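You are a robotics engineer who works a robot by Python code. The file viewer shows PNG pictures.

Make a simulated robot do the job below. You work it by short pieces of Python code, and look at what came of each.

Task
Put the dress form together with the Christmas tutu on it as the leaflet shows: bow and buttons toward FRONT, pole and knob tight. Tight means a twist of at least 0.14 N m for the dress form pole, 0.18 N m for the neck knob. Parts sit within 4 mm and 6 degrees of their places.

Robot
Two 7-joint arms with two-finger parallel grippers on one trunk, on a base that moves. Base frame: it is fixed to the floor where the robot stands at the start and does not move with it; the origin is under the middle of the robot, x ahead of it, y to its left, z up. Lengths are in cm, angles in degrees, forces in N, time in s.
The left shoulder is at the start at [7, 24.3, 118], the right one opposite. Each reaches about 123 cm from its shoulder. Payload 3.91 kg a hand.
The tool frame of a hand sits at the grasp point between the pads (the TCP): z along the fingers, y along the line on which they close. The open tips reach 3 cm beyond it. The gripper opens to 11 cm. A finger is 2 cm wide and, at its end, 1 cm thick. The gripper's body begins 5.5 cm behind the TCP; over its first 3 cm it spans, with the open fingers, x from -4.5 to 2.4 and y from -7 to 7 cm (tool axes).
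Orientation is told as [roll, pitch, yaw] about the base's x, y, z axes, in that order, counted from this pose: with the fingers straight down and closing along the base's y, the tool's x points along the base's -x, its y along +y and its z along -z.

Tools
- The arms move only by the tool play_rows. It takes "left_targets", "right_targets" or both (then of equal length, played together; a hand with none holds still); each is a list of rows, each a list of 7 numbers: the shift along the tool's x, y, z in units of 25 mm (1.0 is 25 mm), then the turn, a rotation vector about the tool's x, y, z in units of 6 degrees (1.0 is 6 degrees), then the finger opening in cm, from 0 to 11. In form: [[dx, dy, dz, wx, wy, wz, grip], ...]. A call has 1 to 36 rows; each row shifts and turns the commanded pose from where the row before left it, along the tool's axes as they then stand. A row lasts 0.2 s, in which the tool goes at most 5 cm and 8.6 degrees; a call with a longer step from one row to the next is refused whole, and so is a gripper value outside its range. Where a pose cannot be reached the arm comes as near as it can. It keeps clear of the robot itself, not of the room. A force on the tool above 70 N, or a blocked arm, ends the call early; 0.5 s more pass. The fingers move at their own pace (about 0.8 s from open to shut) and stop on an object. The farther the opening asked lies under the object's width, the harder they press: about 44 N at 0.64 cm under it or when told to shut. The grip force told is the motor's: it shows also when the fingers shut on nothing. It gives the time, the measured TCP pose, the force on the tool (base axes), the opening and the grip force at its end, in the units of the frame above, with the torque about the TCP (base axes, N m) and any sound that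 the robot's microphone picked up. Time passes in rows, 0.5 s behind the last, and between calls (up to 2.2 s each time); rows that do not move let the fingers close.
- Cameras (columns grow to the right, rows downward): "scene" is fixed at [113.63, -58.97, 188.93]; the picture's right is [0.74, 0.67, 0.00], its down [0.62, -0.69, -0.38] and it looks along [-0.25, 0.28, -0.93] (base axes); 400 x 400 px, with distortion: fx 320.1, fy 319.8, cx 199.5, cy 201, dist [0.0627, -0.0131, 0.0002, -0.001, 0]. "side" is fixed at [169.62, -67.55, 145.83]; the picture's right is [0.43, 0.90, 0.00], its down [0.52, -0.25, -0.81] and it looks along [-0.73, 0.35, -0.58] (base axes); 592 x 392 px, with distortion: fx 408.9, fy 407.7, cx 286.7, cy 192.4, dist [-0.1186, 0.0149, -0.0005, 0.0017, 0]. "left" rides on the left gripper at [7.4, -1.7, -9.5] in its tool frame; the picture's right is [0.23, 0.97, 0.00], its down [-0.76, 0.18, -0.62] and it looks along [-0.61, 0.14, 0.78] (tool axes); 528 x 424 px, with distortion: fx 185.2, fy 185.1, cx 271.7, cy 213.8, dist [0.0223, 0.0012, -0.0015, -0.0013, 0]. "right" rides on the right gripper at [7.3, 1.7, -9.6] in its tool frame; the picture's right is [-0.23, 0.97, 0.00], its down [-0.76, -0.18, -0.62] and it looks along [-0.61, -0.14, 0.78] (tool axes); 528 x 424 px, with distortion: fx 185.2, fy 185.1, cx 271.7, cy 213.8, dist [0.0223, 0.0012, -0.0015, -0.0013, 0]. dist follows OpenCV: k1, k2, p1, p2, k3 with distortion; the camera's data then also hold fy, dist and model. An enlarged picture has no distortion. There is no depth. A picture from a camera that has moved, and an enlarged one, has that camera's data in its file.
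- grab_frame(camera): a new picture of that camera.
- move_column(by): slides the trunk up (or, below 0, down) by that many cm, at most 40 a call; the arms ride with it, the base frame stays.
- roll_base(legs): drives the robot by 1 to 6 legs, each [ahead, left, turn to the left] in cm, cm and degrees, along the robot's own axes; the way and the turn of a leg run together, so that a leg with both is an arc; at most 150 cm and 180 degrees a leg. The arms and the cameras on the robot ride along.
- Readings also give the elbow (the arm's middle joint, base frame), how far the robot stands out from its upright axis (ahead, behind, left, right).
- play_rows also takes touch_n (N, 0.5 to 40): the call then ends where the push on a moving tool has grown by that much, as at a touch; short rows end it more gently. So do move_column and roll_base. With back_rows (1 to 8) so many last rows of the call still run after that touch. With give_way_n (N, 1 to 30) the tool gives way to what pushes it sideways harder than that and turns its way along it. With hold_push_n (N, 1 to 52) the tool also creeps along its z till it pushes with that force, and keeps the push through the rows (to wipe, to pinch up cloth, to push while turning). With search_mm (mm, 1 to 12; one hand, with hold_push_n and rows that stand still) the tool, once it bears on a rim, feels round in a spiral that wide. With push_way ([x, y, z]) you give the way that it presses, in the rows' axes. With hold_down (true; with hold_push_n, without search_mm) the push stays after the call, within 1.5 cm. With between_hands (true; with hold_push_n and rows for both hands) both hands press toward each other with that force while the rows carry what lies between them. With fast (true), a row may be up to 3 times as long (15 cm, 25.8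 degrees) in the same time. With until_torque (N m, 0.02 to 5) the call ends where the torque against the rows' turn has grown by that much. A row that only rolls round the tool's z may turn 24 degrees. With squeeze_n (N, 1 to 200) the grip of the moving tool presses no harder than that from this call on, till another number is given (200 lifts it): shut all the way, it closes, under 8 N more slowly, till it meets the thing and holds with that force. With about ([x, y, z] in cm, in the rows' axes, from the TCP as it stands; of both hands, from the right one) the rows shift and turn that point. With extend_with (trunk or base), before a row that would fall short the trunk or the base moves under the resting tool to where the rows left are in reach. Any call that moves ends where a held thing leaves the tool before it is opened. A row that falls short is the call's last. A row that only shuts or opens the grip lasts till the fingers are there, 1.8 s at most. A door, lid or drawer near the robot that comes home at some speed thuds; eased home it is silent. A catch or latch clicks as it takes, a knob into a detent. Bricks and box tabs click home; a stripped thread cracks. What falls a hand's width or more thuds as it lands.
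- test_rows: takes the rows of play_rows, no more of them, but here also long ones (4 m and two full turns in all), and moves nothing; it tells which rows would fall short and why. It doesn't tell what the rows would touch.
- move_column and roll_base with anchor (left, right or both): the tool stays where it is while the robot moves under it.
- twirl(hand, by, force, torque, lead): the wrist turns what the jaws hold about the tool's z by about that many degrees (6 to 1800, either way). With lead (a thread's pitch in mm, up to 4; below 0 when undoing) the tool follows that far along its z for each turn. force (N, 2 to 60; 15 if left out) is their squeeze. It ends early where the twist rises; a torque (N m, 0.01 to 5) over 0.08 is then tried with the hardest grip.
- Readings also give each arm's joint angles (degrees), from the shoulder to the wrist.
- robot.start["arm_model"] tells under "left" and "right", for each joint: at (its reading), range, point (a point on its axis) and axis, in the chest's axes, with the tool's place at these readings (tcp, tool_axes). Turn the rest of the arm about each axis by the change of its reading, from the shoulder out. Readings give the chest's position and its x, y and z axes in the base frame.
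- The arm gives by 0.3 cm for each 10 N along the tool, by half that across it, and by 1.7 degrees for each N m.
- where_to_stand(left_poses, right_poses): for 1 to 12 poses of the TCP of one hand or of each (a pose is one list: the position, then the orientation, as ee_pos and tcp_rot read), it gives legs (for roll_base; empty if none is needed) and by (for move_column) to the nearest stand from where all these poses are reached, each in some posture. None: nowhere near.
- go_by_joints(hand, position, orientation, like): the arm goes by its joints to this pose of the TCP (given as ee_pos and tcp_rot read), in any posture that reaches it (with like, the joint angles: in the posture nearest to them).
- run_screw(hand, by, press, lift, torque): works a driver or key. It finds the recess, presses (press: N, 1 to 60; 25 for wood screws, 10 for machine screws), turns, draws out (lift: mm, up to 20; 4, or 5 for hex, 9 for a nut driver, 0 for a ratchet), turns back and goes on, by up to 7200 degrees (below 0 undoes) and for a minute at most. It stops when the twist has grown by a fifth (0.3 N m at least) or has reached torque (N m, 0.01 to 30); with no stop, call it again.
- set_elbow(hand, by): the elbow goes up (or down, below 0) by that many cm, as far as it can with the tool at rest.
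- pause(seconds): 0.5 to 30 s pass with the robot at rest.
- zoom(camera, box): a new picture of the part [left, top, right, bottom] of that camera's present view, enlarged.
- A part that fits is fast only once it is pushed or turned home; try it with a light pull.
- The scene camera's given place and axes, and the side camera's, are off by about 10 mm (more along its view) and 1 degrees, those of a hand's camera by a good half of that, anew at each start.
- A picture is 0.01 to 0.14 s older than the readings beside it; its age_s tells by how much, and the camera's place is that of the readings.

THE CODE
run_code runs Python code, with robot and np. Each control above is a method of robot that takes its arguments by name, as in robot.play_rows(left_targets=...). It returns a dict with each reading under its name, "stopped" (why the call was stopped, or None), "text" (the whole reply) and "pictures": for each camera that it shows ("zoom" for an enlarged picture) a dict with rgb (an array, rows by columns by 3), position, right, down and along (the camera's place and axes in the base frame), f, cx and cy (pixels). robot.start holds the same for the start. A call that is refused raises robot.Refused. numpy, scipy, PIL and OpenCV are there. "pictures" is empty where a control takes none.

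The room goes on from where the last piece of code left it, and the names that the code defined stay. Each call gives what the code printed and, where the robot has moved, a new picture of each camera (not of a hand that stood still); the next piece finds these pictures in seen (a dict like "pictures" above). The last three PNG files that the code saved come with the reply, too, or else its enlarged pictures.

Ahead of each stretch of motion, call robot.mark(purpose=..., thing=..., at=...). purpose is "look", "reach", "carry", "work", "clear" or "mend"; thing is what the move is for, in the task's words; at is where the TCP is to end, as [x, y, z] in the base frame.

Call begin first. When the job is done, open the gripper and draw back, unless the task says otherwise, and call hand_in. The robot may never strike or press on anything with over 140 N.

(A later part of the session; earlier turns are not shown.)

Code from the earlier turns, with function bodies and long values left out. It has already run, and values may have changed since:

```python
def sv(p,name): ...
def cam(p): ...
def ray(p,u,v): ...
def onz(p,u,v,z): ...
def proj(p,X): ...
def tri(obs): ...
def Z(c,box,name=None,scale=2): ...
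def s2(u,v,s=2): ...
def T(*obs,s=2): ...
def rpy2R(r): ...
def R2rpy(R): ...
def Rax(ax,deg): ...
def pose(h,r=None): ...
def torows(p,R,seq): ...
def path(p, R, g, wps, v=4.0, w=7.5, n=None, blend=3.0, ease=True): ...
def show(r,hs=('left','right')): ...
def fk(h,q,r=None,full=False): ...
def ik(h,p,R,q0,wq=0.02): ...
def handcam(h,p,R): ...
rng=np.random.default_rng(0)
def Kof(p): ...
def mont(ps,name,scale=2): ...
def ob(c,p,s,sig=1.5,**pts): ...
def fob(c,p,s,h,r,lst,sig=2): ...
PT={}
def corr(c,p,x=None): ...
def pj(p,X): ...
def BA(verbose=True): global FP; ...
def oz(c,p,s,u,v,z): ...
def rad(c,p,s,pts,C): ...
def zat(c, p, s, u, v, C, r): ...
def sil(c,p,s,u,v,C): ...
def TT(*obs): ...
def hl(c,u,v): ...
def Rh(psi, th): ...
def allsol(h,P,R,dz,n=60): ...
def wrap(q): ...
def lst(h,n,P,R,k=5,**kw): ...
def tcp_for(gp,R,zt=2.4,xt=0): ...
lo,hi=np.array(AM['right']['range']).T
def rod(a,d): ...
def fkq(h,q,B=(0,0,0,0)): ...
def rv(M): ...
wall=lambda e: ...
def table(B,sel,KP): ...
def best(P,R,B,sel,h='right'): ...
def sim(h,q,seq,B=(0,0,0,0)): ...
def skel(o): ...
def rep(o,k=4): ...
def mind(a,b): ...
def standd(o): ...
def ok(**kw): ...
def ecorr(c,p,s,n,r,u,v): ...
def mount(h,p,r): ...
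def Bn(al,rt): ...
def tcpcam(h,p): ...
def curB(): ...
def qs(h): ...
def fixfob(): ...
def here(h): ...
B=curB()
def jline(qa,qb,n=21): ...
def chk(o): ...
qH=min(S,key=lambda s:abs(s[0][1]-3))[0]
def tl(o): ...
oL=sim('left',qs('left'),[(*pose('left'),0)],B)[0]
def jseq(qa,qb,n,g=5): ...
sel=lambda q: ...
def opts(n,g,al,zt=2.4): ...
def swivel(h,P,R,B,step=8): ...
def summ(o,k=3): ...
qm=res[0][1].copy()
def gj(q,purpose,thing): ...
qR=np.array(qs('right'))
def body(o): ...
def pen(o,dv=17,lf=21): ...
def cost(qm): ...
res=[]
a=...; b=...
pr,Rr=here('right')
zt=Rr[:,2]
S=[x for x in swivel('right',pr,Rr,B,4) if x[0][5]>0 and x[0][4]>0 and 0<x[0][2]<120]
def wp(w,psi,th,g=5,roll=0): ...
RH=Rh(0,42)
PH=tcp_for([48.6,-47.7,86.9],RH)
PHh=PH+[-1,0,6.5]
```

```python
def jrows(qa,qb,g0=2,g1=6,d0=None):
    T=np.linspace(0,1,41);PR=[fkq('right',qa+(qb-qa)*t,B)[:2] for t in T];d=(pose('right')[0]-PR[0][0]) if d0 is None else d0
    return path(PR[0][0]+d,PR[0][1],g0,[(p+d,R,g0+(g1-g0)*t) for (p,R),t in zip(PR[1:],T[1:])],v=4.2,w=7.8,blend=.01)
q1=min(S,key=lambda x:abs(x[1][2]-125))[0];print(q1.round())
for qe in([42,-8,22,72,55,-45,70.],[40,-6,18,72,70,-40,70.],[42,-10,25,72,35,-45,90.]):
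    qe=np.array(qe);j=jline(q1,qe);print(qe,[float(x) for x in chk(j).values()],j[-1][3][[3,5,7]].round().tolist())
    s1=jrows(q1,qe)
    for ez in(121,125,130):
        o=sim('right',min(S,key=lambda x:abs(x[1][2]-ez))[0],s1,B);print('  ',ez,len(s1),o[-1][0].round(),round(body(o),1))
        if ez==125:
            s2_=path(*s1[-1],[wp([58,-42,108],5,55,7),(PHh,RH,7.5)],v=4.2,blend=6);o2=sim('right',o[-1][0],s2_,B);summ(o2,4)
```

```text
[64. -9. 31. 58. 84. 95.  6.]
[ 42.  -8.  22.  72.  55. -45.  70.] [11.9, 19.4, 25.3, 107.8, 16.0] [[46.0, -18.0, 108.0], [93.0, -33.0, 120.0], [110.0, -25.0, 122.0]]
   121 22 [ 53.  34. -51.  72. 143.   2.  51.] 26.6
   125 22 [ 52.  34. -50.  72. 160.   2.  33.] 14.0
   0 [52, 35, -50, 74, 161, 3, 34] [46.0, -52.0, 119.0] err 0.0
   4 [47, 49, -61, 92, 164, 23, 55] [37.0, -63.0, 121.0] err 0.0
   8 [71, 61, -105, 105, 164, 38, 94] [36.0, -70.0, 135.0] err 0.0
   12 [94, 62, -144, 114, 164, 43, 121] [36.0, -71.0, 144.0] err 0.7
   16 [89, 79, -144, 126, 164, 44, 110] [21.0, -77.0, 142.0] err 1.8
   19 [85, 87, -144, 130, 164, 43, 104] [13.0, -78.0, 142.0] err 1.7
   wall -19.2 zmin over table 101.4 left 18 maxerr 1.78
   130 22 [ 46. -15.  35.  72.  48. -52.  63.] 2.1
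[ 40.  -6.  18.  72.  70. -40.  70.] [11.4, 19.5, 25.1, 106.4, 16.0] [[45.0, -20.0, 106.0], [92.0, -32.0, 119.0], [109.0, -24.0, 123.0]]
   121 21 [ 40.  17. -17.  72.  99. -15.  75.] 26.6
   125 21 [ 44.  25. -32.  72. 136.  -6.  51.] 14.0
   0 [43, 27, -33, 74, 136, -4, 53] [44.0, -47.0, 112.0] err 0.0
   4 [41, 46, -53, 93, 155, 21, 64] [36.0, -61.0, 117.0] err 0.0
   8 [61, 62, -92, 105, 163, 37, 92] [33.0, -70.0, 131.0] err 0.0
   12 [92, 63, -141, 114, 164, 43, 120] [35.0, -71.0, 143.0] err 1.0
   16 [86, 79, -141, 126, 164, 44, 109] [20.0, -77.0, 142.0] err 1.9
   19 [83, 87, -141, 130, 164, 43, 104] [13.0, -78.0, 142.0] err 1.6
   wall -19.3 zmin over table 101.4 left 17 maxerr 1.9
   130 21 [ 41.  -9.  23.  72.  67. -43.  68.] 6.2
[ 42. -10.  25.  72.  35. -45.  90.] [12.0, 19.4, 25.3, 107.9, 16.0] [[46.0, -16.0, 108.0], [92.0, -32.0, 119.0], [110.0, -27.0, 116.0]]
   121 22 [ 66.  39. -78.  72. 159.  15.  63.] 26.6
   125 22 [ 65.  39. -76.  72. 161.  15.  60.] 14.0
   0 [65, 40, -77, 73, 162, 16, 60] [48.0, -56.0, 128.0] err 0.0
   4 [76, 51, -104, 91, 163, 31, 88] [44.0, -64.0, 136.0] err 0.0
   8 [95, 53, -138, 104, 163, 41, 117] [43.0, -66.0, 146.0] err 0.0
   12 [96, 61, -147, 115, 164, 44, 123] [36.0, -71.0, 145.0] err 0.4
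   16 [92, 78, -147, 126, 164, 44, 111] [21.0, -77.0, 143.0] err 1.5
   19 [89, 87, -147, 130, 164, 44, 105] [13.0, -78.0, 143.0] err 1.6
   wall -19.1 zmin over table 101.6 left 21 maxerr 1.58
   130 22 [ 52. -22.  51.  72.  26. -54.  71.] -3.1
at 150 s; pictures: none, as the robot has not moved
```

```python
Sall=[x for x in swivel('right',pr,Rr,B,3) if x[0][5]>0 and 60<x[0][2]<147]
qe=np.array([88,-12,95,62,0,-38,62.])
j=jline(qR,qe);print([float(x) for x in chk(j).values()],j[-1][3][[3,5,7]].round().tolist())
s1=jrows(qR,qe,2,5)
for ez in(146,152,158):
    q_=min(Sall,key=lambda x:abs(x[1][2]-ez))[0];o=sim('right',q_,s1,B);print(ez,len(s1),q_.round(),o[-1][0].round(),o[-1][1].round(),round(body(o),1))
o=sim('right',qR,s1,B);summ(o,2)
S2=[x for x in swivel('right',*s1[-1][:2],B,4) if x[0][5]<0 and -30<x[0][2]<120]
for x in S2[::2]:
    s2_=path(*s1[-1],[wp([80,-42,117],0,68,6),wp([56,-44,108],0,52,7),(PHh,RH,7.5)],v=4.3,blend=6);o2=sim('right',x[0],s2_,B)
    print(x[0].round().astype(int).tolist(),x[1].round(),'->',o2[-1][0].round().astype(int).tolist(),o2[-1][1].round(),round(body(o2),1),round(min(wall(y[1]) for y in o2)),round(max(y[2] for y in o2),1))
rows1=torows(pr,Rr,s1);print(robot.test_rows(right_targets=rows1)['text'])
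```

```text
[4.4, 13.4, 25.0, 133.0, 18.0] [[62.0, -17.0, 143.0], [97.0, -52.0, 138.0], [115.0, -56.0, 136.0]]
146 15 [ 91. -22.  96.  58.  24.  69.  24.] [105.  -4. 132.  60.  -6. -36.  27.] [ 61. -23. 157.] 0.8
152 15 [ 99. -20. 113.  58.   7.  67.  33.] [ 95. -10. 108.  60.  -2. -37.  50.] [ 62. -18. 148.] 2.7
158 15 [107. -15. 133.  58. -14.  68.  44.] [ 79. -11.  76.  60.   3. -37.  79.] [ 61. -18. 135.] 7.6
   0 [98, -21, 111, 58, 10, 65, 32] [60.0, -8.0, 151.0] err 0.0
   2 [96, -20, 108, 58, 9, 52, 36] [60.0, -9.0, 150.0] err 0.0
   4 [94, -18, 105, 59, 9, 36, 39] [61.0, -11.0, 148.0] err 0.0
   6 [92, -17, 102, 59, 10, 20, 43] [61.0, -12.0, 147.0] err 0.0
   8 [91, -15, 100, 59, 11, 4, 44] [61.0, -14.0, 146.0] err 0.0
   10 [93, -13, 103, 60, 9, -13, 43] [62.0, -15.0, 147.0] err 0.0
   12 [95, -11, 110, 60, 2, -29, 45] [62.0, -18.0, 149.0] err 0.0
   14 [96, -9, 112, 60, -3, -37, 47] [62.0, -19.0, 150.0] err 0.0
   wall 17.5 zmin over table 137.1 left 18 maxerr 0.0
[59, 35, -30, 60, 8, -28, -169] [ 49. -53. 125.] -> [-44, 57, 8, 131, 15, -44, -134] [ -9. -70. 123.] 48.0 -14 0.0
[59, 34, -27, 60, 9, -28, -171] [ 49. -53. 124.] -> [-43, 53, 9, 131, 18, -45, -140] [-11. -68. 120.] 45.8 -12 0.0
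[58, 32, -24, 60, 9, -28, -174] [ 49. -52. 124.] -> [-43, 52, 10, 131, 19, -45, -142] [-12. -67. 119.] 44.9 -12 0.0
[57, 31, -22, 60, 9, -28, -177] [ 49. -51. 123.] -> [-43, 52, 10, 131, 19, -45, -142] [-12. -67. 119.] 44.9 -12 0.0
[57, 30, -19, 60, 9, -29, -180] [ 50. -50. 122.] -> [-43, 52, 10, 131, 19, -45, -142] [-12. -67. 119.] 44.9 -12 0.0
[56, 29, -17, 60, 10, -29, 177] [ 50. -49. 122.] -> [-29, 14, 25, 131, 31, -64, 170] [-15. -39.  99.] 14.7 16 0.0
[56, 28, -14, 60, 10, -29, 175] [ 50. -48. 121.] -> [-29, 14, 25, 131, 31, -64, 170] [-15. -39.  99.] 14.8 16 0.0
[56, 26, -12, 60, 10, -29, 172] [ 50. -48. 121.] -> [-29, 14, 25, 131, 31, -64, 170] [-15. -39.  99.] 14.7 16 0.0
[55, 25, -8, 60, 10, -30, 168] [ 51. -46. 120.] -> [-29, 14, 25, 131, 31, -64, 170] [-15. -39.  99.] 14.8 16 0.0
[55, 22, -3, 60, 11, -30, 162] [ 51. -44. 120.] -> [-29, 14, 25, 131, 31, -64, 170] [-15. -39.  99.] 14.7 16 0.0
[55, 19, 2, 60, 11, -31, 156] [ 52. -42. 119.] -> [-28, 12, 25, 131, 31, -65, 168] [-14. -37.  98.] 13.2 18 0.0
[55, 16, 6, 60, 11, -31, 151] [ 53. -40. 119.] -> [-25, 6, 29, 131, 31, -69, 161] [-12. -31.  96.] 7.3 24 0.0
[56, 14, 11, 60, 11, -32, 145] [ 53. -38. 119.] -> [-21, -1, 33, 131, 30, -73, 154] [ -9. -26.  94.] 1.3 27 0.0
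[56, 11, 16, 60, 10, -32, 139] [ 54. -36. 119.] -> [-17, -7, 37, 131, 29, -77, 147] [ -5. -20.  94.] -4.6 29 0.0
[57, 8, 21, 60, 10, -33, 134] [ 55. -33. 119.] -> [-13, -12, 42, 131, 28, -81, 140] [ -1. -15.  93.] -10.0 31 0.0
[58, 6, 26, 60, 10, -33, 128] [ 55. -31. 120.] -> [-8, -17, 47, 131, 26, -84, 134] [  3. -11.  93.] -15.0 34 0.0
[60, 3, 31, 60, 9, -34, 123] [ 56. -29. 121.] -> [-2, -21, 52, 131, 24, -87, 127] [ 8. -7. 94.] -19.3 36 0.0
[61, 1, 36, 60, 9, -34, 117] [ 57. -27. 122.] -> [0, -23, 55, 131, 23, -88, 125] [10. -6. 95.] -20.9 38 0.0
[63, -1, 42, 60, 8, -35, 112] [ 58. -25. 123.] -> [0, -23, 55, 131, 23, -88, 125] [10. -6. 95.] -20.9 40 0.0
[65, -3, 47, 60, 7, -35, 107] [ 58. -24. 125.] -> [0, -23, 54, 131, 23, -88, 125] [10. -6. 95.] -20.9 42 0.0
[67, -5, 52, 60, 7, -36, 101] [ 59. -22. 126.] -> [0, -23, 55, 131, 23, -88, 125] [10. -6. 95.] -21.0 43 0.0
[70, -7, 57, 60, 6, -36, 96] [ 59. -21. 128.] -> [0, -23, 55, 131, 23, -88, 125] [10. -6. 95.] -20.9 45 0.0
[72, -8, 63, 60, 5, -36, 91] [ 60. -20. 130.] -> [0, -23, 55, 131, 23, -88, 125] [10. -6. 95.] -20.9 46 0.0
[75, -9, 68, 60, 4, -36, 86] [ 60. -19. 132.] -> [0, -23, 55, 131, 23, -88, 125] [10. -6. 95.] -20.9 47 0.0
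[77, -10, 74, 60, 3, -37, 81] [ 61. -18. 134.] -> [0, -23, 55, 131, 23, -88, 125] [10. -6. 95.] -20.9 48 0.0
[80, -11, 79, 60, 3, -37, 76] [ 61. -17. 137.] -> [0, -23, 55, 131, 23, -88, 125] [10. -6. 95.] -20.9 48 0.0
[83, -11, 85, 60, 2, -37, 71] [ 62. -17. 139.] -> [78, -17, 133, 131, -15, -95, 46] [ 59. -11. 132.] 0.1 49 0.0
[86, -11, 90, 60, 1, -37, 66] [ 62. -17. 141.] -> [78, -17, 133, 131, -15, -95, 46] [ 59. -11. 132.] 0.1 49 0.0
[88, -11, 96, 60, 0, -37, 61] [ 62. -17. 143.] -> [78, -17, 133, 131, -15, -95, 46] [ 59. -11. 132.] 0.2 49 0.0
[91, -11, 101, 60, -1, -37, 56] [ 62. -18. 146.] -> [78, -17, 133, 131, -15, -95, 46] [ 59. -11. 132.] 0.2 48 0.0
[94, -10, 107, 60, -2, -37, 51] [ 62. -18. 148.] -> [78, -17, 133, 131, -15, -95, 46] [ 59. -11. 132.] 0.1 48 0.0
[97, -9, 112, 60, -3, -37, 46] [ 62. -19. 150.] -> [78, -17, 133, 131, -15, -95, 46] [ 59. -11. 132.] 0.1 47 0.0
[98, -8, 116, 60, -4, -37, 43] [ 62. -20. 152.] -> [80, -15, 136, 131, -16, -94, 43] [ 60. -13. 134.] 2.2 46 0.0
[100, -8, 119, 60, -4, -37, 40] [ 62. -20. 153.] -> [82, -13, 137, 131, -18, -93, 40] [ 60. -14. 135.] 3.8 46 0.0
every row is in reach
at 150 s; pictures: scene, side
```

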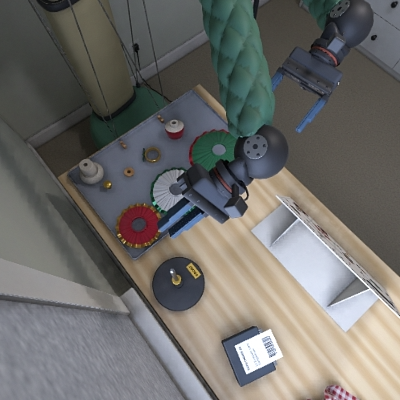

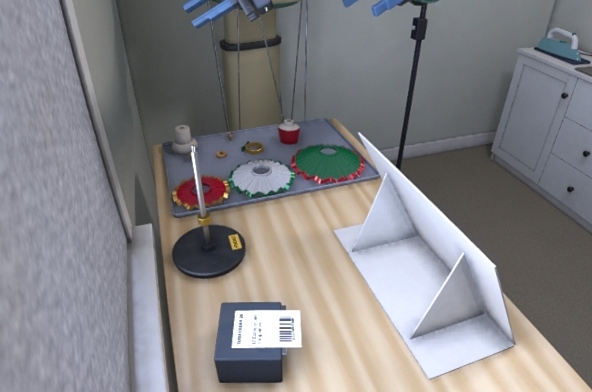

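```python
qe=np.array([88,-14,95,62,0,-38,62.]);j=jline(qR,qe);print([float(x) for x in chk(j).values()])
s1=jrows(qR,qe,2,6);o=sim('right',qR,s1,B);print(o[-1][0].round(),o[-1][1].round())
rows1=torows(*pose('right'),s1)
if ok(right_targets=rows1):
    robot.mark(purpose='reach',thing='dress form hips',at=s1[-1][0].round(1).tolist())
    r=robot.play_rows(right_targets=rows1);show(r,['right'])
```

```text
[5.5, 15.3, 25.1, 133.0, 18.0]
[ 96. -11. 112.  60.  -3. -37.  47.] [ 62. -17. 150.]
t 153.7 stopped None
right [116.71, -52.26, 136.03] [78.0, 65.8, -110.7] F [0.0, 0.7, -0.3] T [0.02, -0.03, 0.0] open 6.02 gf 0.0 
   q [95.5, -12.6, 109.4, 62.1, -2.9, -37.9, 49.8] elbow [60.31, -15.83, 149.75]
   right joints allow a turn about the tool's z of: [150.0, -360.0] | stops so far: 1 | chest [1.96, -0.11, 145.94]
at 154 s; pictures: scene, right, side
```

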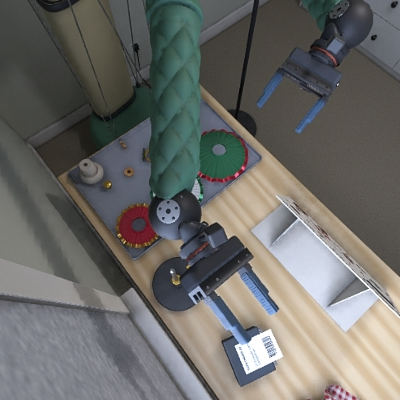

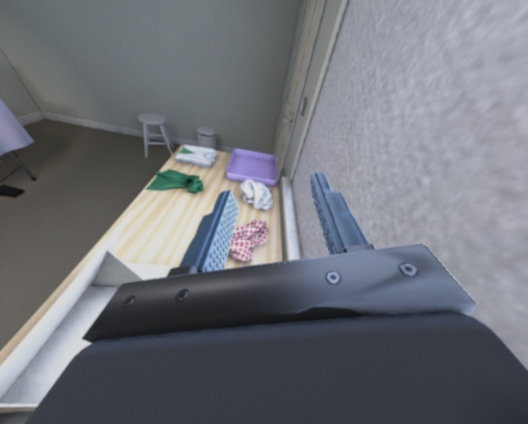

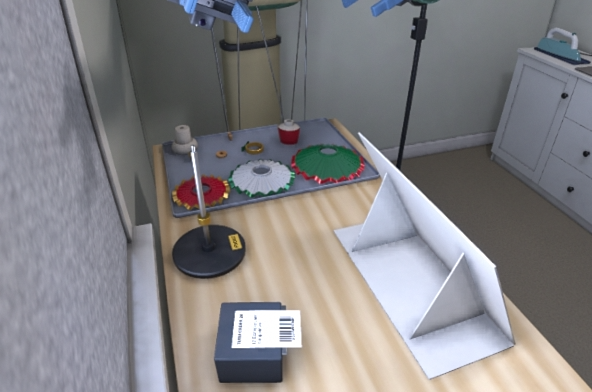

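```python
pr,Rr=here('right')
S2=[x for x in swivel('right',pr,Rr,B,4) if x[0][5]<0 and -30<x[0][2]<120];zmin=min(x[1][2] for x in S2);print(zmin)
robot.mark(purpose='reach',thing='dress form hips',at=pr.round(1).tolist())
r=robot.set_elbow(hand='right',by=float(zmin-r['right_elbow'][2]-.5));show(r,['right'])
pr,Rr=here('right')
RH=Rh(0,40);PH=tcp_for([48.6,-47.68,86.9],RH);PHh=PH+[-1.5,0,6]
s=path(pr,Rr,6,[wp([80,-43,120],0,68,6),wp([56,-45,109],0,50,7),(PHh,RH,7.5)],v=4.3,blend=6);o=sim('right',qs('right'),s,B);summ(o);print(body(o),chk(o))
print(robot.test_rows(right_targets=torows(pr,Rr,s))['text'])
```

```text
118.7404557690341
t 156.7 stopped None
right [116.75, -52.52, 136.13] [78.7, 65.9, -110.2] F [0.9, 0.5, -0.5] T [-0.04, 0.0, -0.01] open 6.02 gf 0.0 
   q [56.5, 7.1, 18.9, 62.1, 10.3, -33.6, 135.4] elbow [53.43, -32.11, 119.18]
   right hand out of reach, approached as far as the arm can: row 1 | stops so far: 1 | chest [1.92, -0.28, 145.92]
   0 [56, 7, 19, 62, 10, -34, 136] [54.0, -32.0, 118.0] err 0.0
   3 [46, 2, 23, 75, 10, -44, 141] [49.0, -27.0, 110.0] err 0.0
   6 [37, -3, 26, 86, 12, -52, 145] [43.0, -23.0, 104.0] err 0.0
   9 [27, -6, 28, 96, 14, -60, 147] [35.0, -20.0, 99.0] err 0.0
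   12 [17, -8, 30, 105, 15, -67, 146] [27.0, -19.0, 95.0] err 0.0
   15 [7, -9, 32, 113, 17, -72, 145] [17.0, -18.0, 93.0] err 0.0
   18 [-3, -10, 36, 123, 21, -78, 144] [8.0, -17.0, 92.0] err 0.0
   21 [-13, -11, 40, 130, 26, -81, 142] [-1.0, -16.0, 93.0] err 0.0
   22 [-14, -11, 41, 131, 27, -82, 142] [-2.0, -16.0, 93.0] err 0.0
   wall 13.7 zmin over table 100.7 left 31 maxerr 0.0
-8.972277310757605 {'dev': np.float64(12.8), 'wall': np.float64(13.7), 'pole': np.float64(12.2), 'zmin': np.float64(94.7), 'left': 31}
every row is in reach
at 157 s; pictures: scene, side
```

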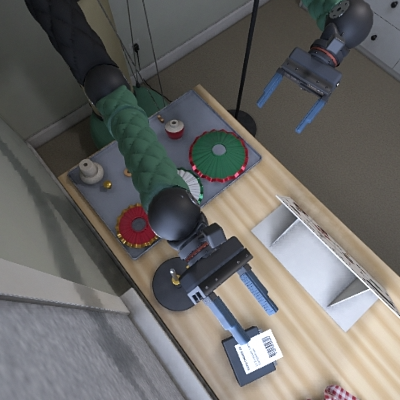

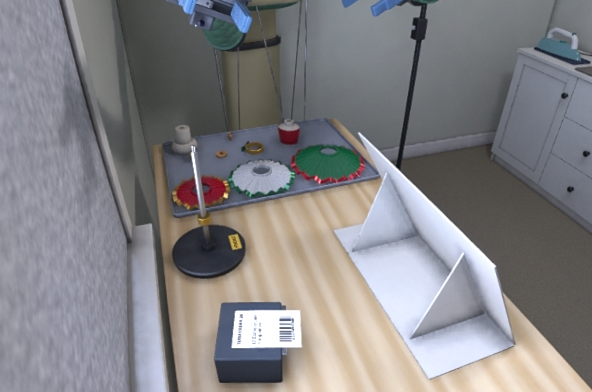

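```python
RH=Rh(3,45);PH=tcp_for([48.6,-47.68,86.9],RH,2.2);PHh=PH+[-1.5,0,5]
V={}
for k,(a1,a2,y1) in enumerate([(0,0,-43),(15,10,-43),(25,20,-46),(-10,-5,-43),(15,3,-48)]):
    s=path(pr,Rr,6,[wp([80,y1,123],a1,72,6),wp([56,-46,109],a2,54,7),(PHh,RH,7.5)],v=4.3,blend=6);o=sim('right',qs('right'),s,B);V[k]=s
    print(k,len(s),o[-1][0].round(),o[-1][1].round(),round(body(o),1),[float(x) for x in chk(o).values()],robot.test_rows(right_targets=torows(pr,Rr,s))['text'][:80])
```

```text
0 23 [-16. -10.  41. 129.  34. -76. 138.] [ -5. -17.  94.] -8.1 [10.2, 12.8, 13.4, 93.5, 31.0] every row is in reach
1 24 [-18.  -8.  39. 129.  34. -74. 141.] [ -6. -19.  94.] -5.8 [13.4, 12.8, 17.4, 93.5, 28.0] every row is in reach
2 24 [-19.  -6.  37. 129.  35. -73. 143.] [ -7. -20.  94.] -4.4 [13.5, 12.8, 18.0, 93.5, 28.0] every row is in reach
3 23 [-15. -12.  42. 129.  33. -77. 136.] [ -3. -16.  94.] -9.8 [9.5, 12.8, 11.3, 93.5, 31.0] every row is in reach
4 23 [-19.  -7.  38. 129.  34. -73. 142.] [ -7. -20.  94.] -5.3 [10.3, 12.8, 13.6, 93.5, 32.0] every row is in reach
at 157 s; pictures: scene, side
```

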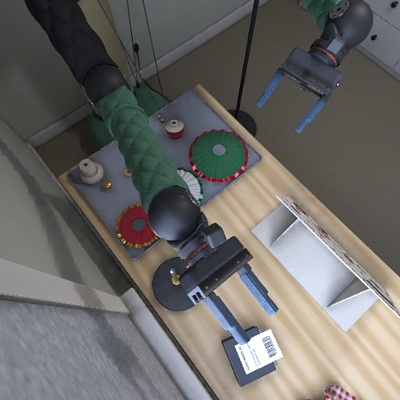

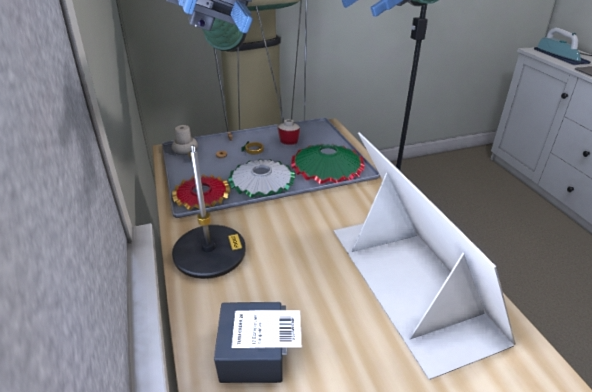

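```python
RH=Rh(0,45);PH=tcp_for([48.6,-47.68,86.9],RH,2.2);PHh=PH+[-1,0,5]
s=path(pr,Rr,6,[wp([80,-45,123],20,72,6),wp([56,-46,110],14,54,7),(PHh,RH,7.5)],v=4.3,blend=6);o=sim('right',qs('right'),s,B);print(o[-1][0].round(),chk(o))
kw=dict(right_targets=torows(pr,Rr,s))
if ok(**kw):
    robot.mark(purpose='reach',thing='dress form hips',at=PHh.round(1).tolist())
    r=robot.play_rows(**kw);show(r,['right'])
    r10=Z('right',[190,40,390,230],'a.png')
```

```text
[-18.  -8.  38. 129.  31. -72. 144.] {'dev': np.float64(13.0), 'wall': np.float64(13.6), 'pole': np.float64(17.4), 'zmin': np.float64(93.5), 'left': 29}
t 163.3 stopped None
right [46.04, -47.63, 93.28] [0.2, 44.6, 179.9] F [-0.4, 0.5, 0.3] T [-0.02, 0.01, 0.01] open 7.43 gf 0.0 
   q [-20.8, -4.4, 34.3, 128.9, 31.2, -69.7, 149.0] elbow [-9.61, -22.27, 94.1]
   right joints allow a turn about the tool's z of: [0.0, -360.0] | stops so far: 1 | chest [0.98, -0.2, 145.81]
at 163 s; pictures: scene, right, side, a.png
```

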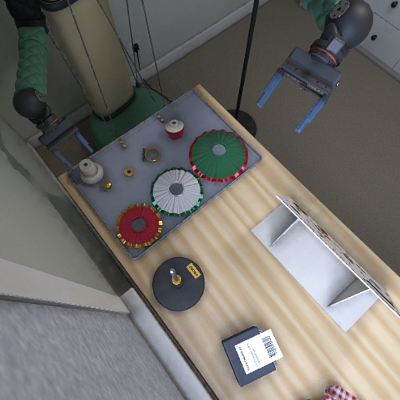

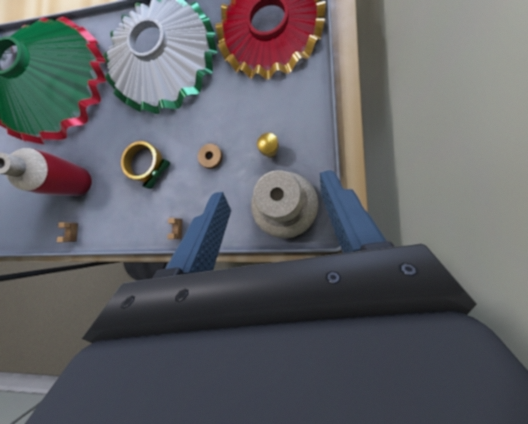

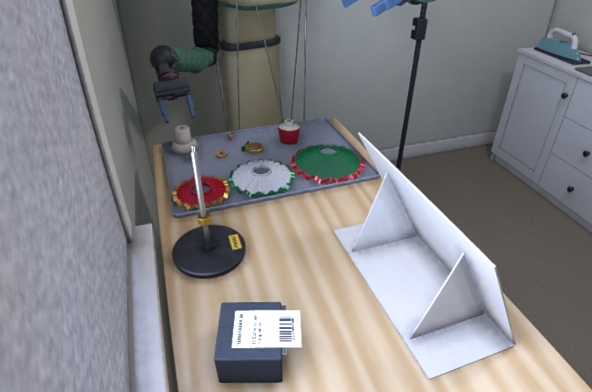

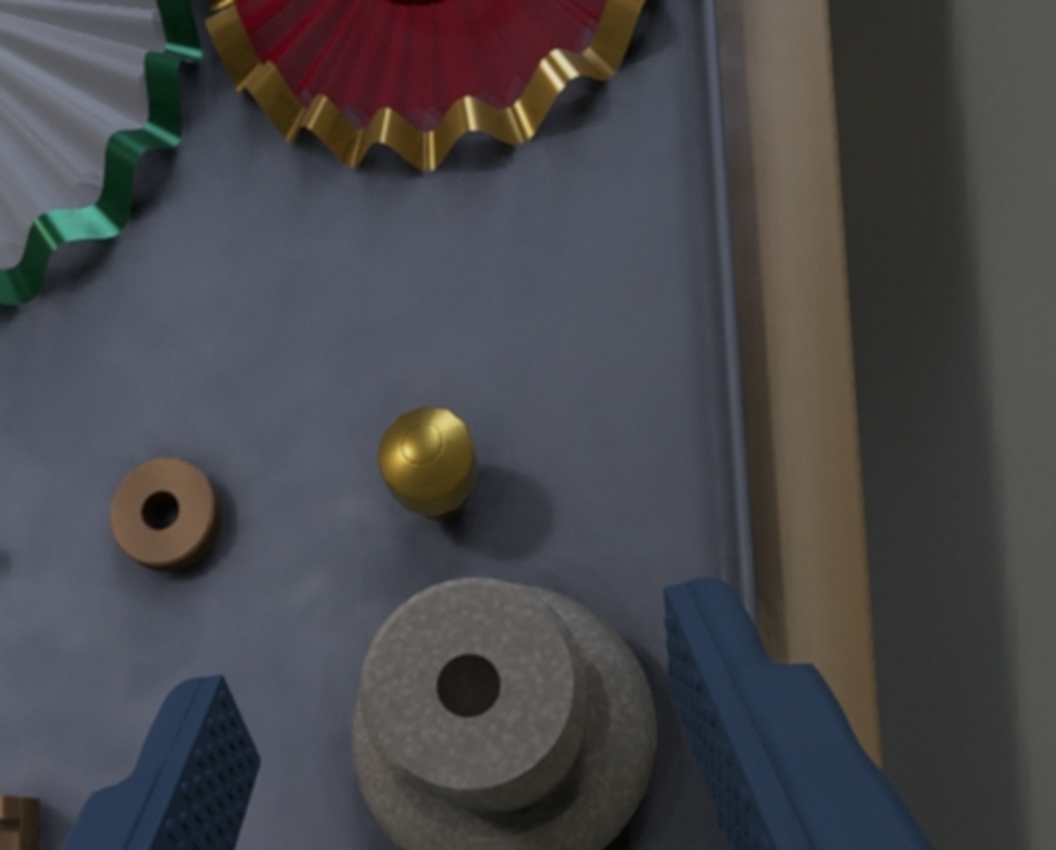

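```python
print(oz('right',r10,2,468,685,PT['hips'][2]),PT['hips'])
ob('right',r10,2,2,hips=(468,685),knob=(421,444),washer=(160,510));BA(False);print({k:PT[k].round(2) for k in('hips','knob','washer','base')})
rb=Z('right',[0,120,180,240],'b.png')
pr,Rr=here('right');pc,Rc=tcpcam('right',r10);hp=oz('right',r10,2,468,685,PT['hips'][2])+(pr-pc)*.5
PH=tcp_for(np.r_[hp[:2],86.95],RH,2.2)
s=path(pr,Rr,7.4,[(PH,RH,6.5)],v=1.8)
robot.mark(purpose='reach',thing='dress form hips',at=PH.round(1).tolist())
r=robot.play_rows(right_targets=torows(pr,Rr,s)+[[0]*7],squeeze_n=28);show(r,['right'])
r11=Z('right',[200,130,360,260],'a.png')
d11=Z('side',[135,95,234,161],'c.png')
```

```text
[ 48.71172405 -47.72697422  88.37052301] [ 48.59935445 -47.68268445  88.37052301]
{'hips': array([ 48.62, -47.7 ,  88.44]), 'knob': array([ 56.74, -46.93,  83.51]), 'washer': array([ 57.81, -38.09,  81.21]), 'base': array([ 99.26, -54.56,  82.97])}
t 165.6 stopped None
right [46.95, -47.82, 88.51] [0.1, 45.2, -179.6] F [-0.3, 0.4, -0.2] T [-0.03, 0.04, -0.02] open 4.68 gf 24.9 
   q [-20.8, -4.6, 33.3, 123.4, 32.1, -64.4, 145.7] elbow [-9.58, -21.5, 94.39]
   right joints allow a turn about the tool's z of: [0.0, -360.0] | stops so far: 1 | chest [1.0, -0.21, 145.84]
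at 166 s; pictures: scene, right, side, b.png, a.png, c.png
```

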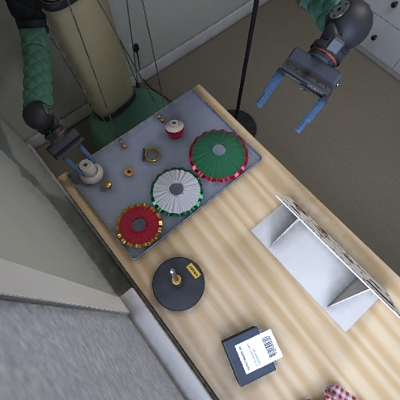

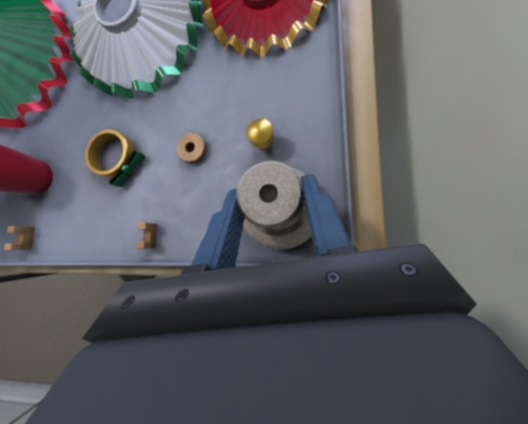

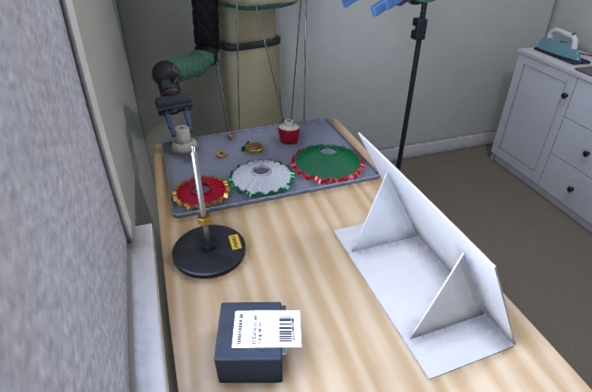

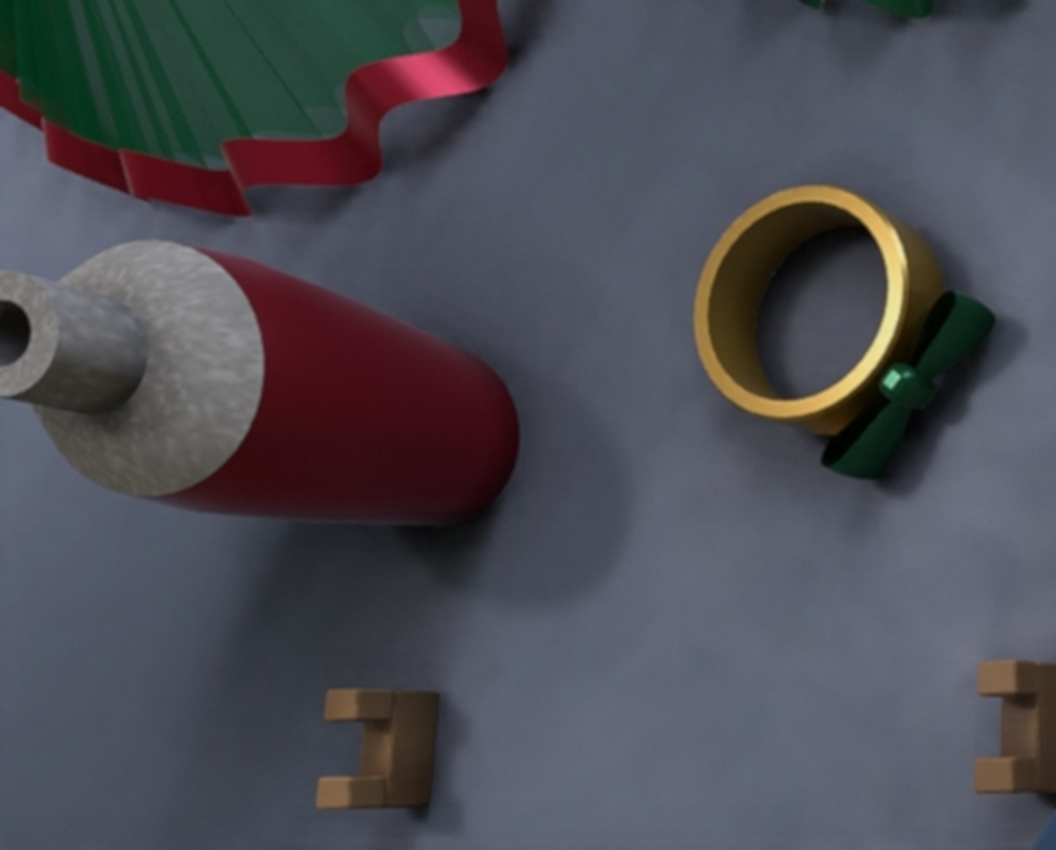

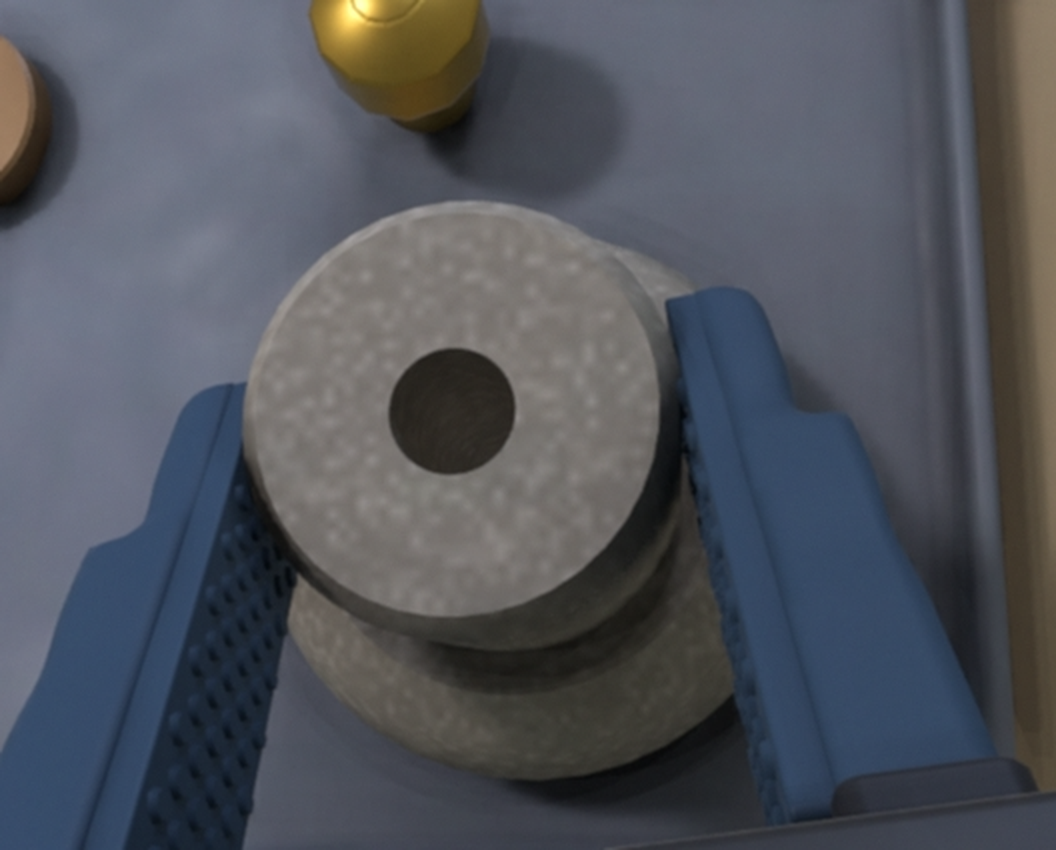

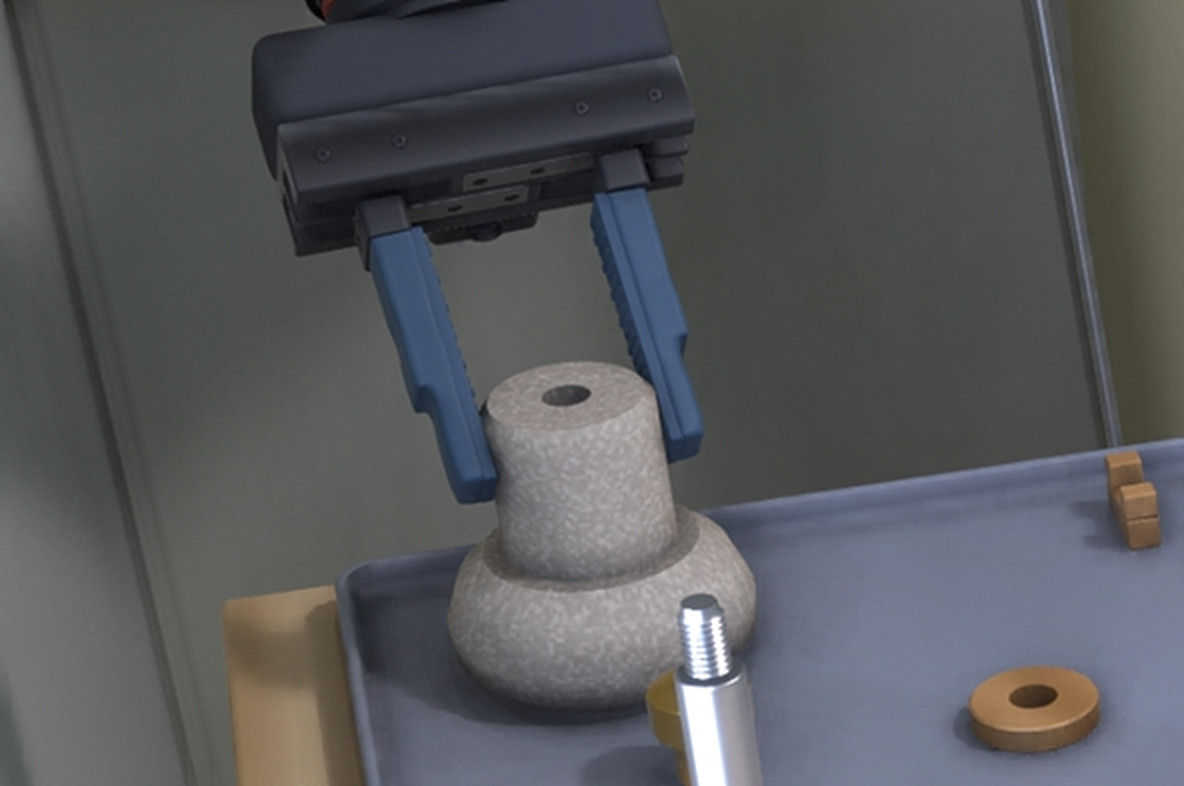

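```python
pr,Rr=here('right');pc,Rc=tcpcam('right',r11)
ht=oz('right',r11,2,452,411,PT['hips'][2]);HT=Rc.T@(ht-pc);print(ht,HT)
POLE=np.array([99.28,-54.55,108.4])
tgt=np.r_[POLE[:2],POLE[2]+1.3+8.17]-Rr@HT
s=path(pr,Rr,0,[(pr+[0,0,8],Rr,0),(tgt+[-13,1.5,.8],Rr,0),(tgt,Rr,0)],v=4,blend=5);o=sim('right',qs('right'),s,B);summ(o);print(body(o))
kw=dict(right_targets=torows(pr,Rr,s))
if ok(**kw) and min(wall(x[1]) for x in o)>12:
    robot.mark(purpose='carry',thing='dress form hips',at=tgt.round(1).tolist())
    r=robot.play_rows(**kw);show(r,['right'])
    r12=Z('right',[200,130,360,260],'a.png')
    d12=Z('side',[130,80,249,170],'b.png')
    l12=Z('left',[215,60,315,150],'c.png')
```

```text
[ 48.66174951 -47.77103912  88.44245713] [1.11334864 0.0040045  1.15701406]
   0 [-21, -4, 34, 124, 32, -65, 146] [-9.0, -22.0, 94.0] err 0.0
   3 [-15, -1, 34, 130, 30, -76, 153] [-4.0, -25.0, 93.0] err 0.0
   6 [-3, 4, 30, 126, 26, -83, 158] [8.0, -30.0, 92.0] err 0.0
   9 [9, 9, 27, 119, 22, -88, 161] [19.0, -34.0, 94.0] err 0.0
   12 [21, 12, 23, 109, 20, -90, 163] [30.0, -37.0, 98.0] err 0.0
   15 [32, 14, 19, 95, 18, -86, 163] [38.0, -38.0, 103.0] err 0.0
   18 [39, 14, 16, 83, 16, -80, 162] [43.0, -39.0, 107.0] err 0.0
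   wall 13.6 zmin over table 96.7 left 41 maxerr 0.0
-2.465947404721395
t 170.5 stopped None
right [97.53, -54.42, 118.17] [0.1, 45.2, -179.6] F [0.1, -0.2, -1.0] T [0.03, 0.01, 0.0] open 4.68 gf 25.0 
   q [41.2, 7.4, 24.7, 83.9, 8.9, -83.0, 154.1] elbow [44.54, -32.78, 107.96]
   right joints allow a turn about the tool's z of: [100.0, -360.0] | stops so far: 1 | chest [1.71, -0.27, 145.81]
at 171 s; pictures: scene, right, side, a.png, b.png, c.png
```

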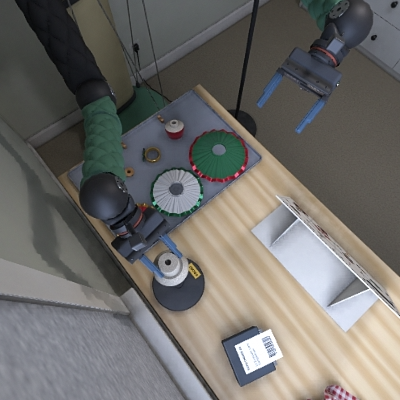

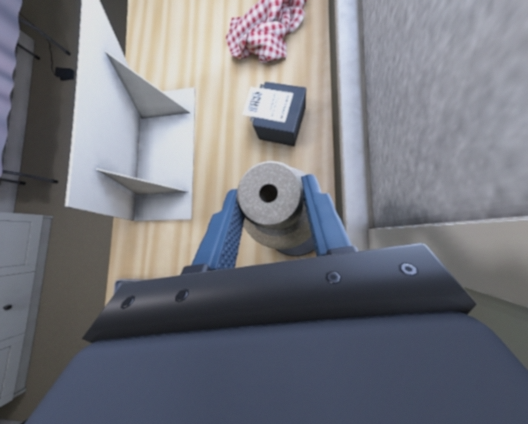

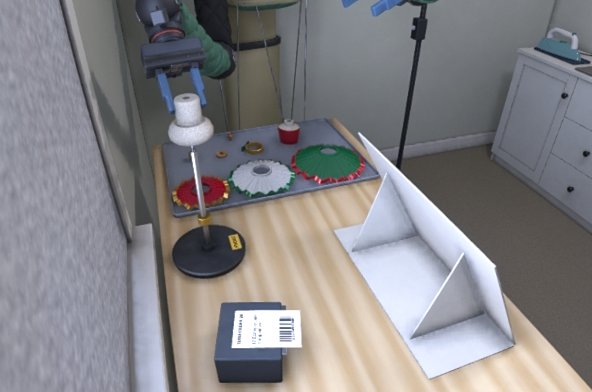

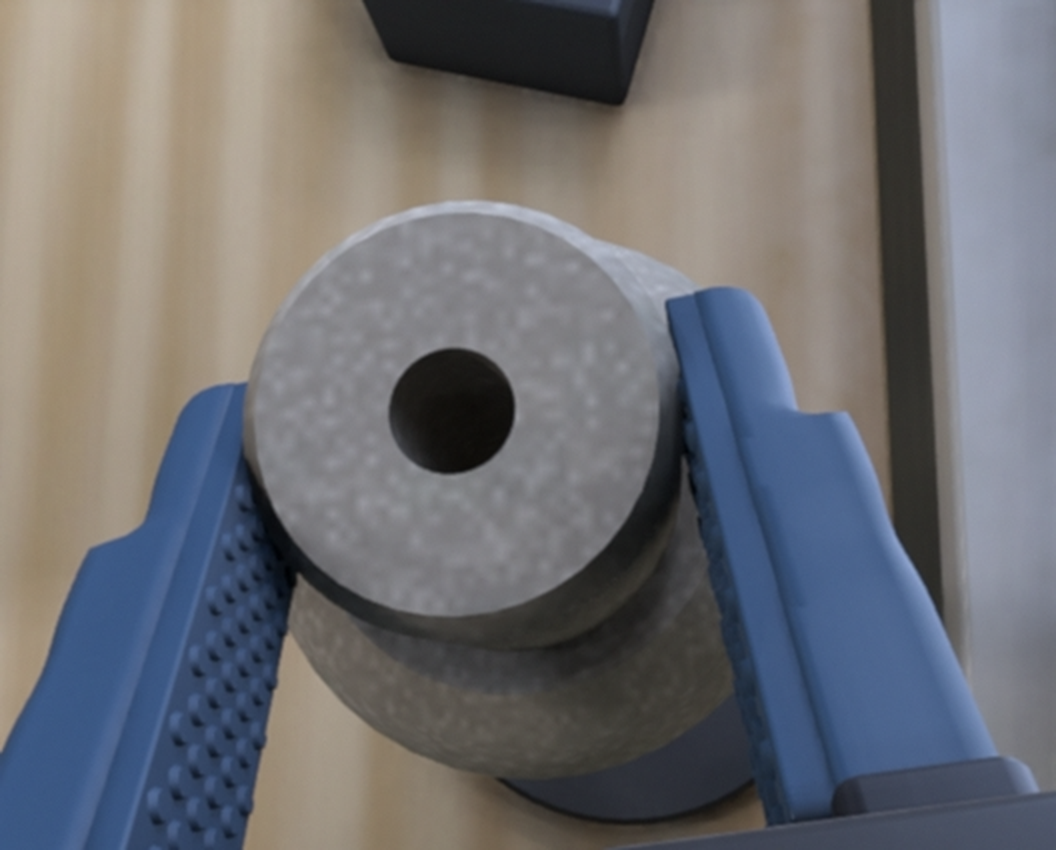

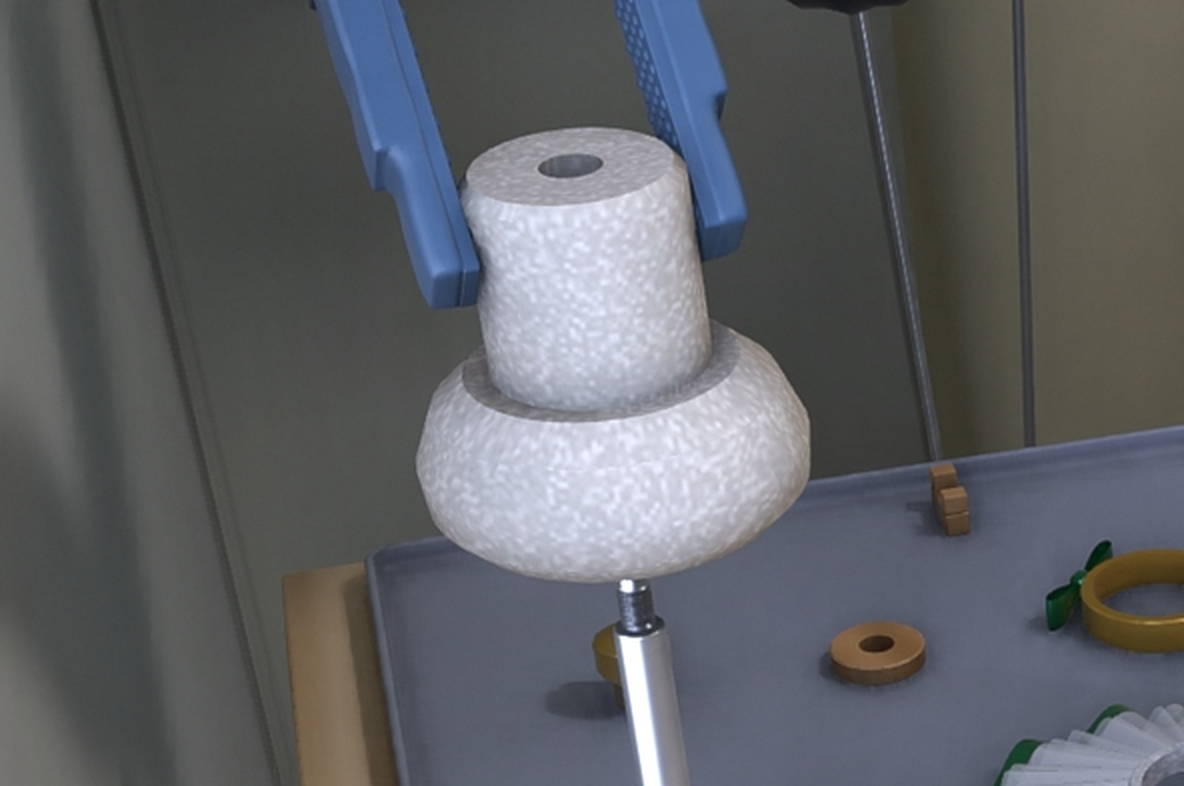

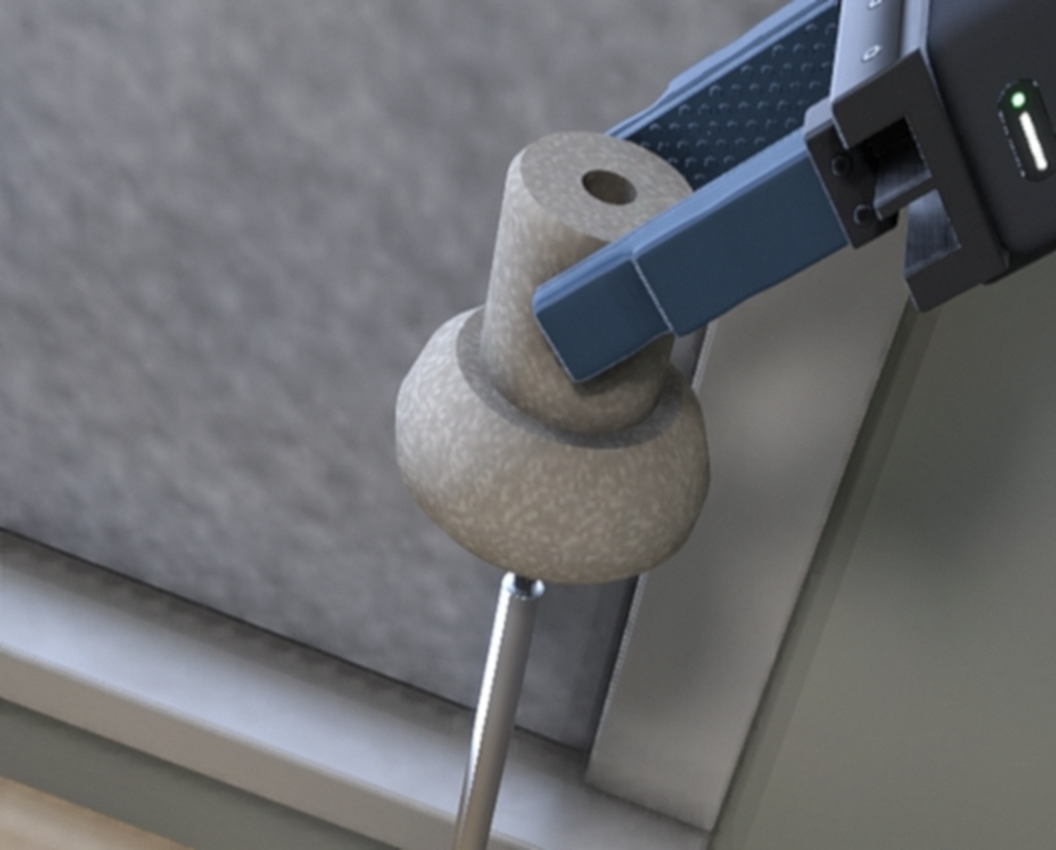

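```python
def lat(c,p,s,*pts):
    v=[]
    for u,w in pts:
        o,d=ray(corr(c,cam(p)),*s2(u,w,s));h=d[:2]/np.linalg.norm(d[:2]);n=np.array([-h[1],h[0]]);v.append((o[:2]-POLE[:2])@n)
    h=(POLE[:2]-o[:2]);h/=np.linalg.norm(h);return np.mean(v),np.array([-h[1],h[0]])
def offs(*views):
    A=[];b=[]
    for c,p,s,obj,ref in views:
        x,n=lat(c,p,s,*obj);y,_=lat(c,p,s,*ref);A.append(n);b.append(x-y)
    return np.linalg.lstsq(np.array(A),np.array(b),rcond=None)[0].round(3)
refd=[(616,640),(667,634),(635,770),(688,765)];refl=[(502,590),(542,598),(459,820),(492,828)]
print('top',offs(('side',d12,2,[(570,165)],refd),('left',l12,2,[(609,187)],refl)))
print('bulge',offs(('side',d12,2,[(416,468),(810,430)],refd),('left',l12,2,[(397,405),(708,480)],refl)))
print(lat('side',d12,2,*refd)[0],lat('left',l12,2,*refl)[0],TT(('side',d12,2,570,165),('left',l12,2,609,187)))
pc,Rc=tcpcam('right',r12);print(pc+Rc@HT)
```

```text
top [-0.067  0.108]
bulge [-0.009  0.101]
-0.04493985536505918 -0.0444747922811308 (array([ 99.17, -54.39, 118.06]), [0.01, 0.01])
[ 99.15687131 -54.40625873 118.10467792]
at 171 s; pictures: none, as the robot has not moved
```

```python
def down(d0,dist,step=.9,g=0,R=None,first=-.8):
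    R=pose('right')[1] if R is None else R;p=np.zeros(3);seq=[(np.r_[d0,first],R,g)];z=first
    while z>-dist+1e-6: z=max(z-step,-dist);seq.append((np.r_[d0,z],R,g))
    return torows(p,R,seq)
robot.mark(purpose='carry',thing='dress form hips',at=[97.5,-54.5,99.1])
r=robot.play_rows(right_targets=down([.04,-.1],19.8,1.0,R=Rh(0.2,45)),touch_n=5);show(r,['right'])
d13=Z('side',[150,150,269,240],'b.png')
l13=Z('left',[205,100,305,190],'c.png')
```

```text
t 174.1 stopped stopped in row 8 (right hand): the force on the tool changed by as much as was asked; the commanded pose now lies on the row's line, as far along as the tool got
right [97.7, -54.77, 111.4] [-0.2, 45.0, -179.6] F [-1.7, 1.7, -0.3] T [0.1, 0.12, 0.01] open 4.68 gf 24.7 
   q [38.3, 6.8, 25.7, 80.8, 9.9, -77.4, 152.5] elbow [43.04, -32.26, 105.94]
   right joints allow a turn about the tool's z of: [100.0, -360.0] | stops so far: 1 | stopped in row 8 (right hand): the force on the tool changed by as much as was asked; the commanded pose now lies on the row's line, as far along as the tool got | chest [1.67, -0.24, 145.78]
at 174 s; pictures: scene, right, side, b.png, c.png
```

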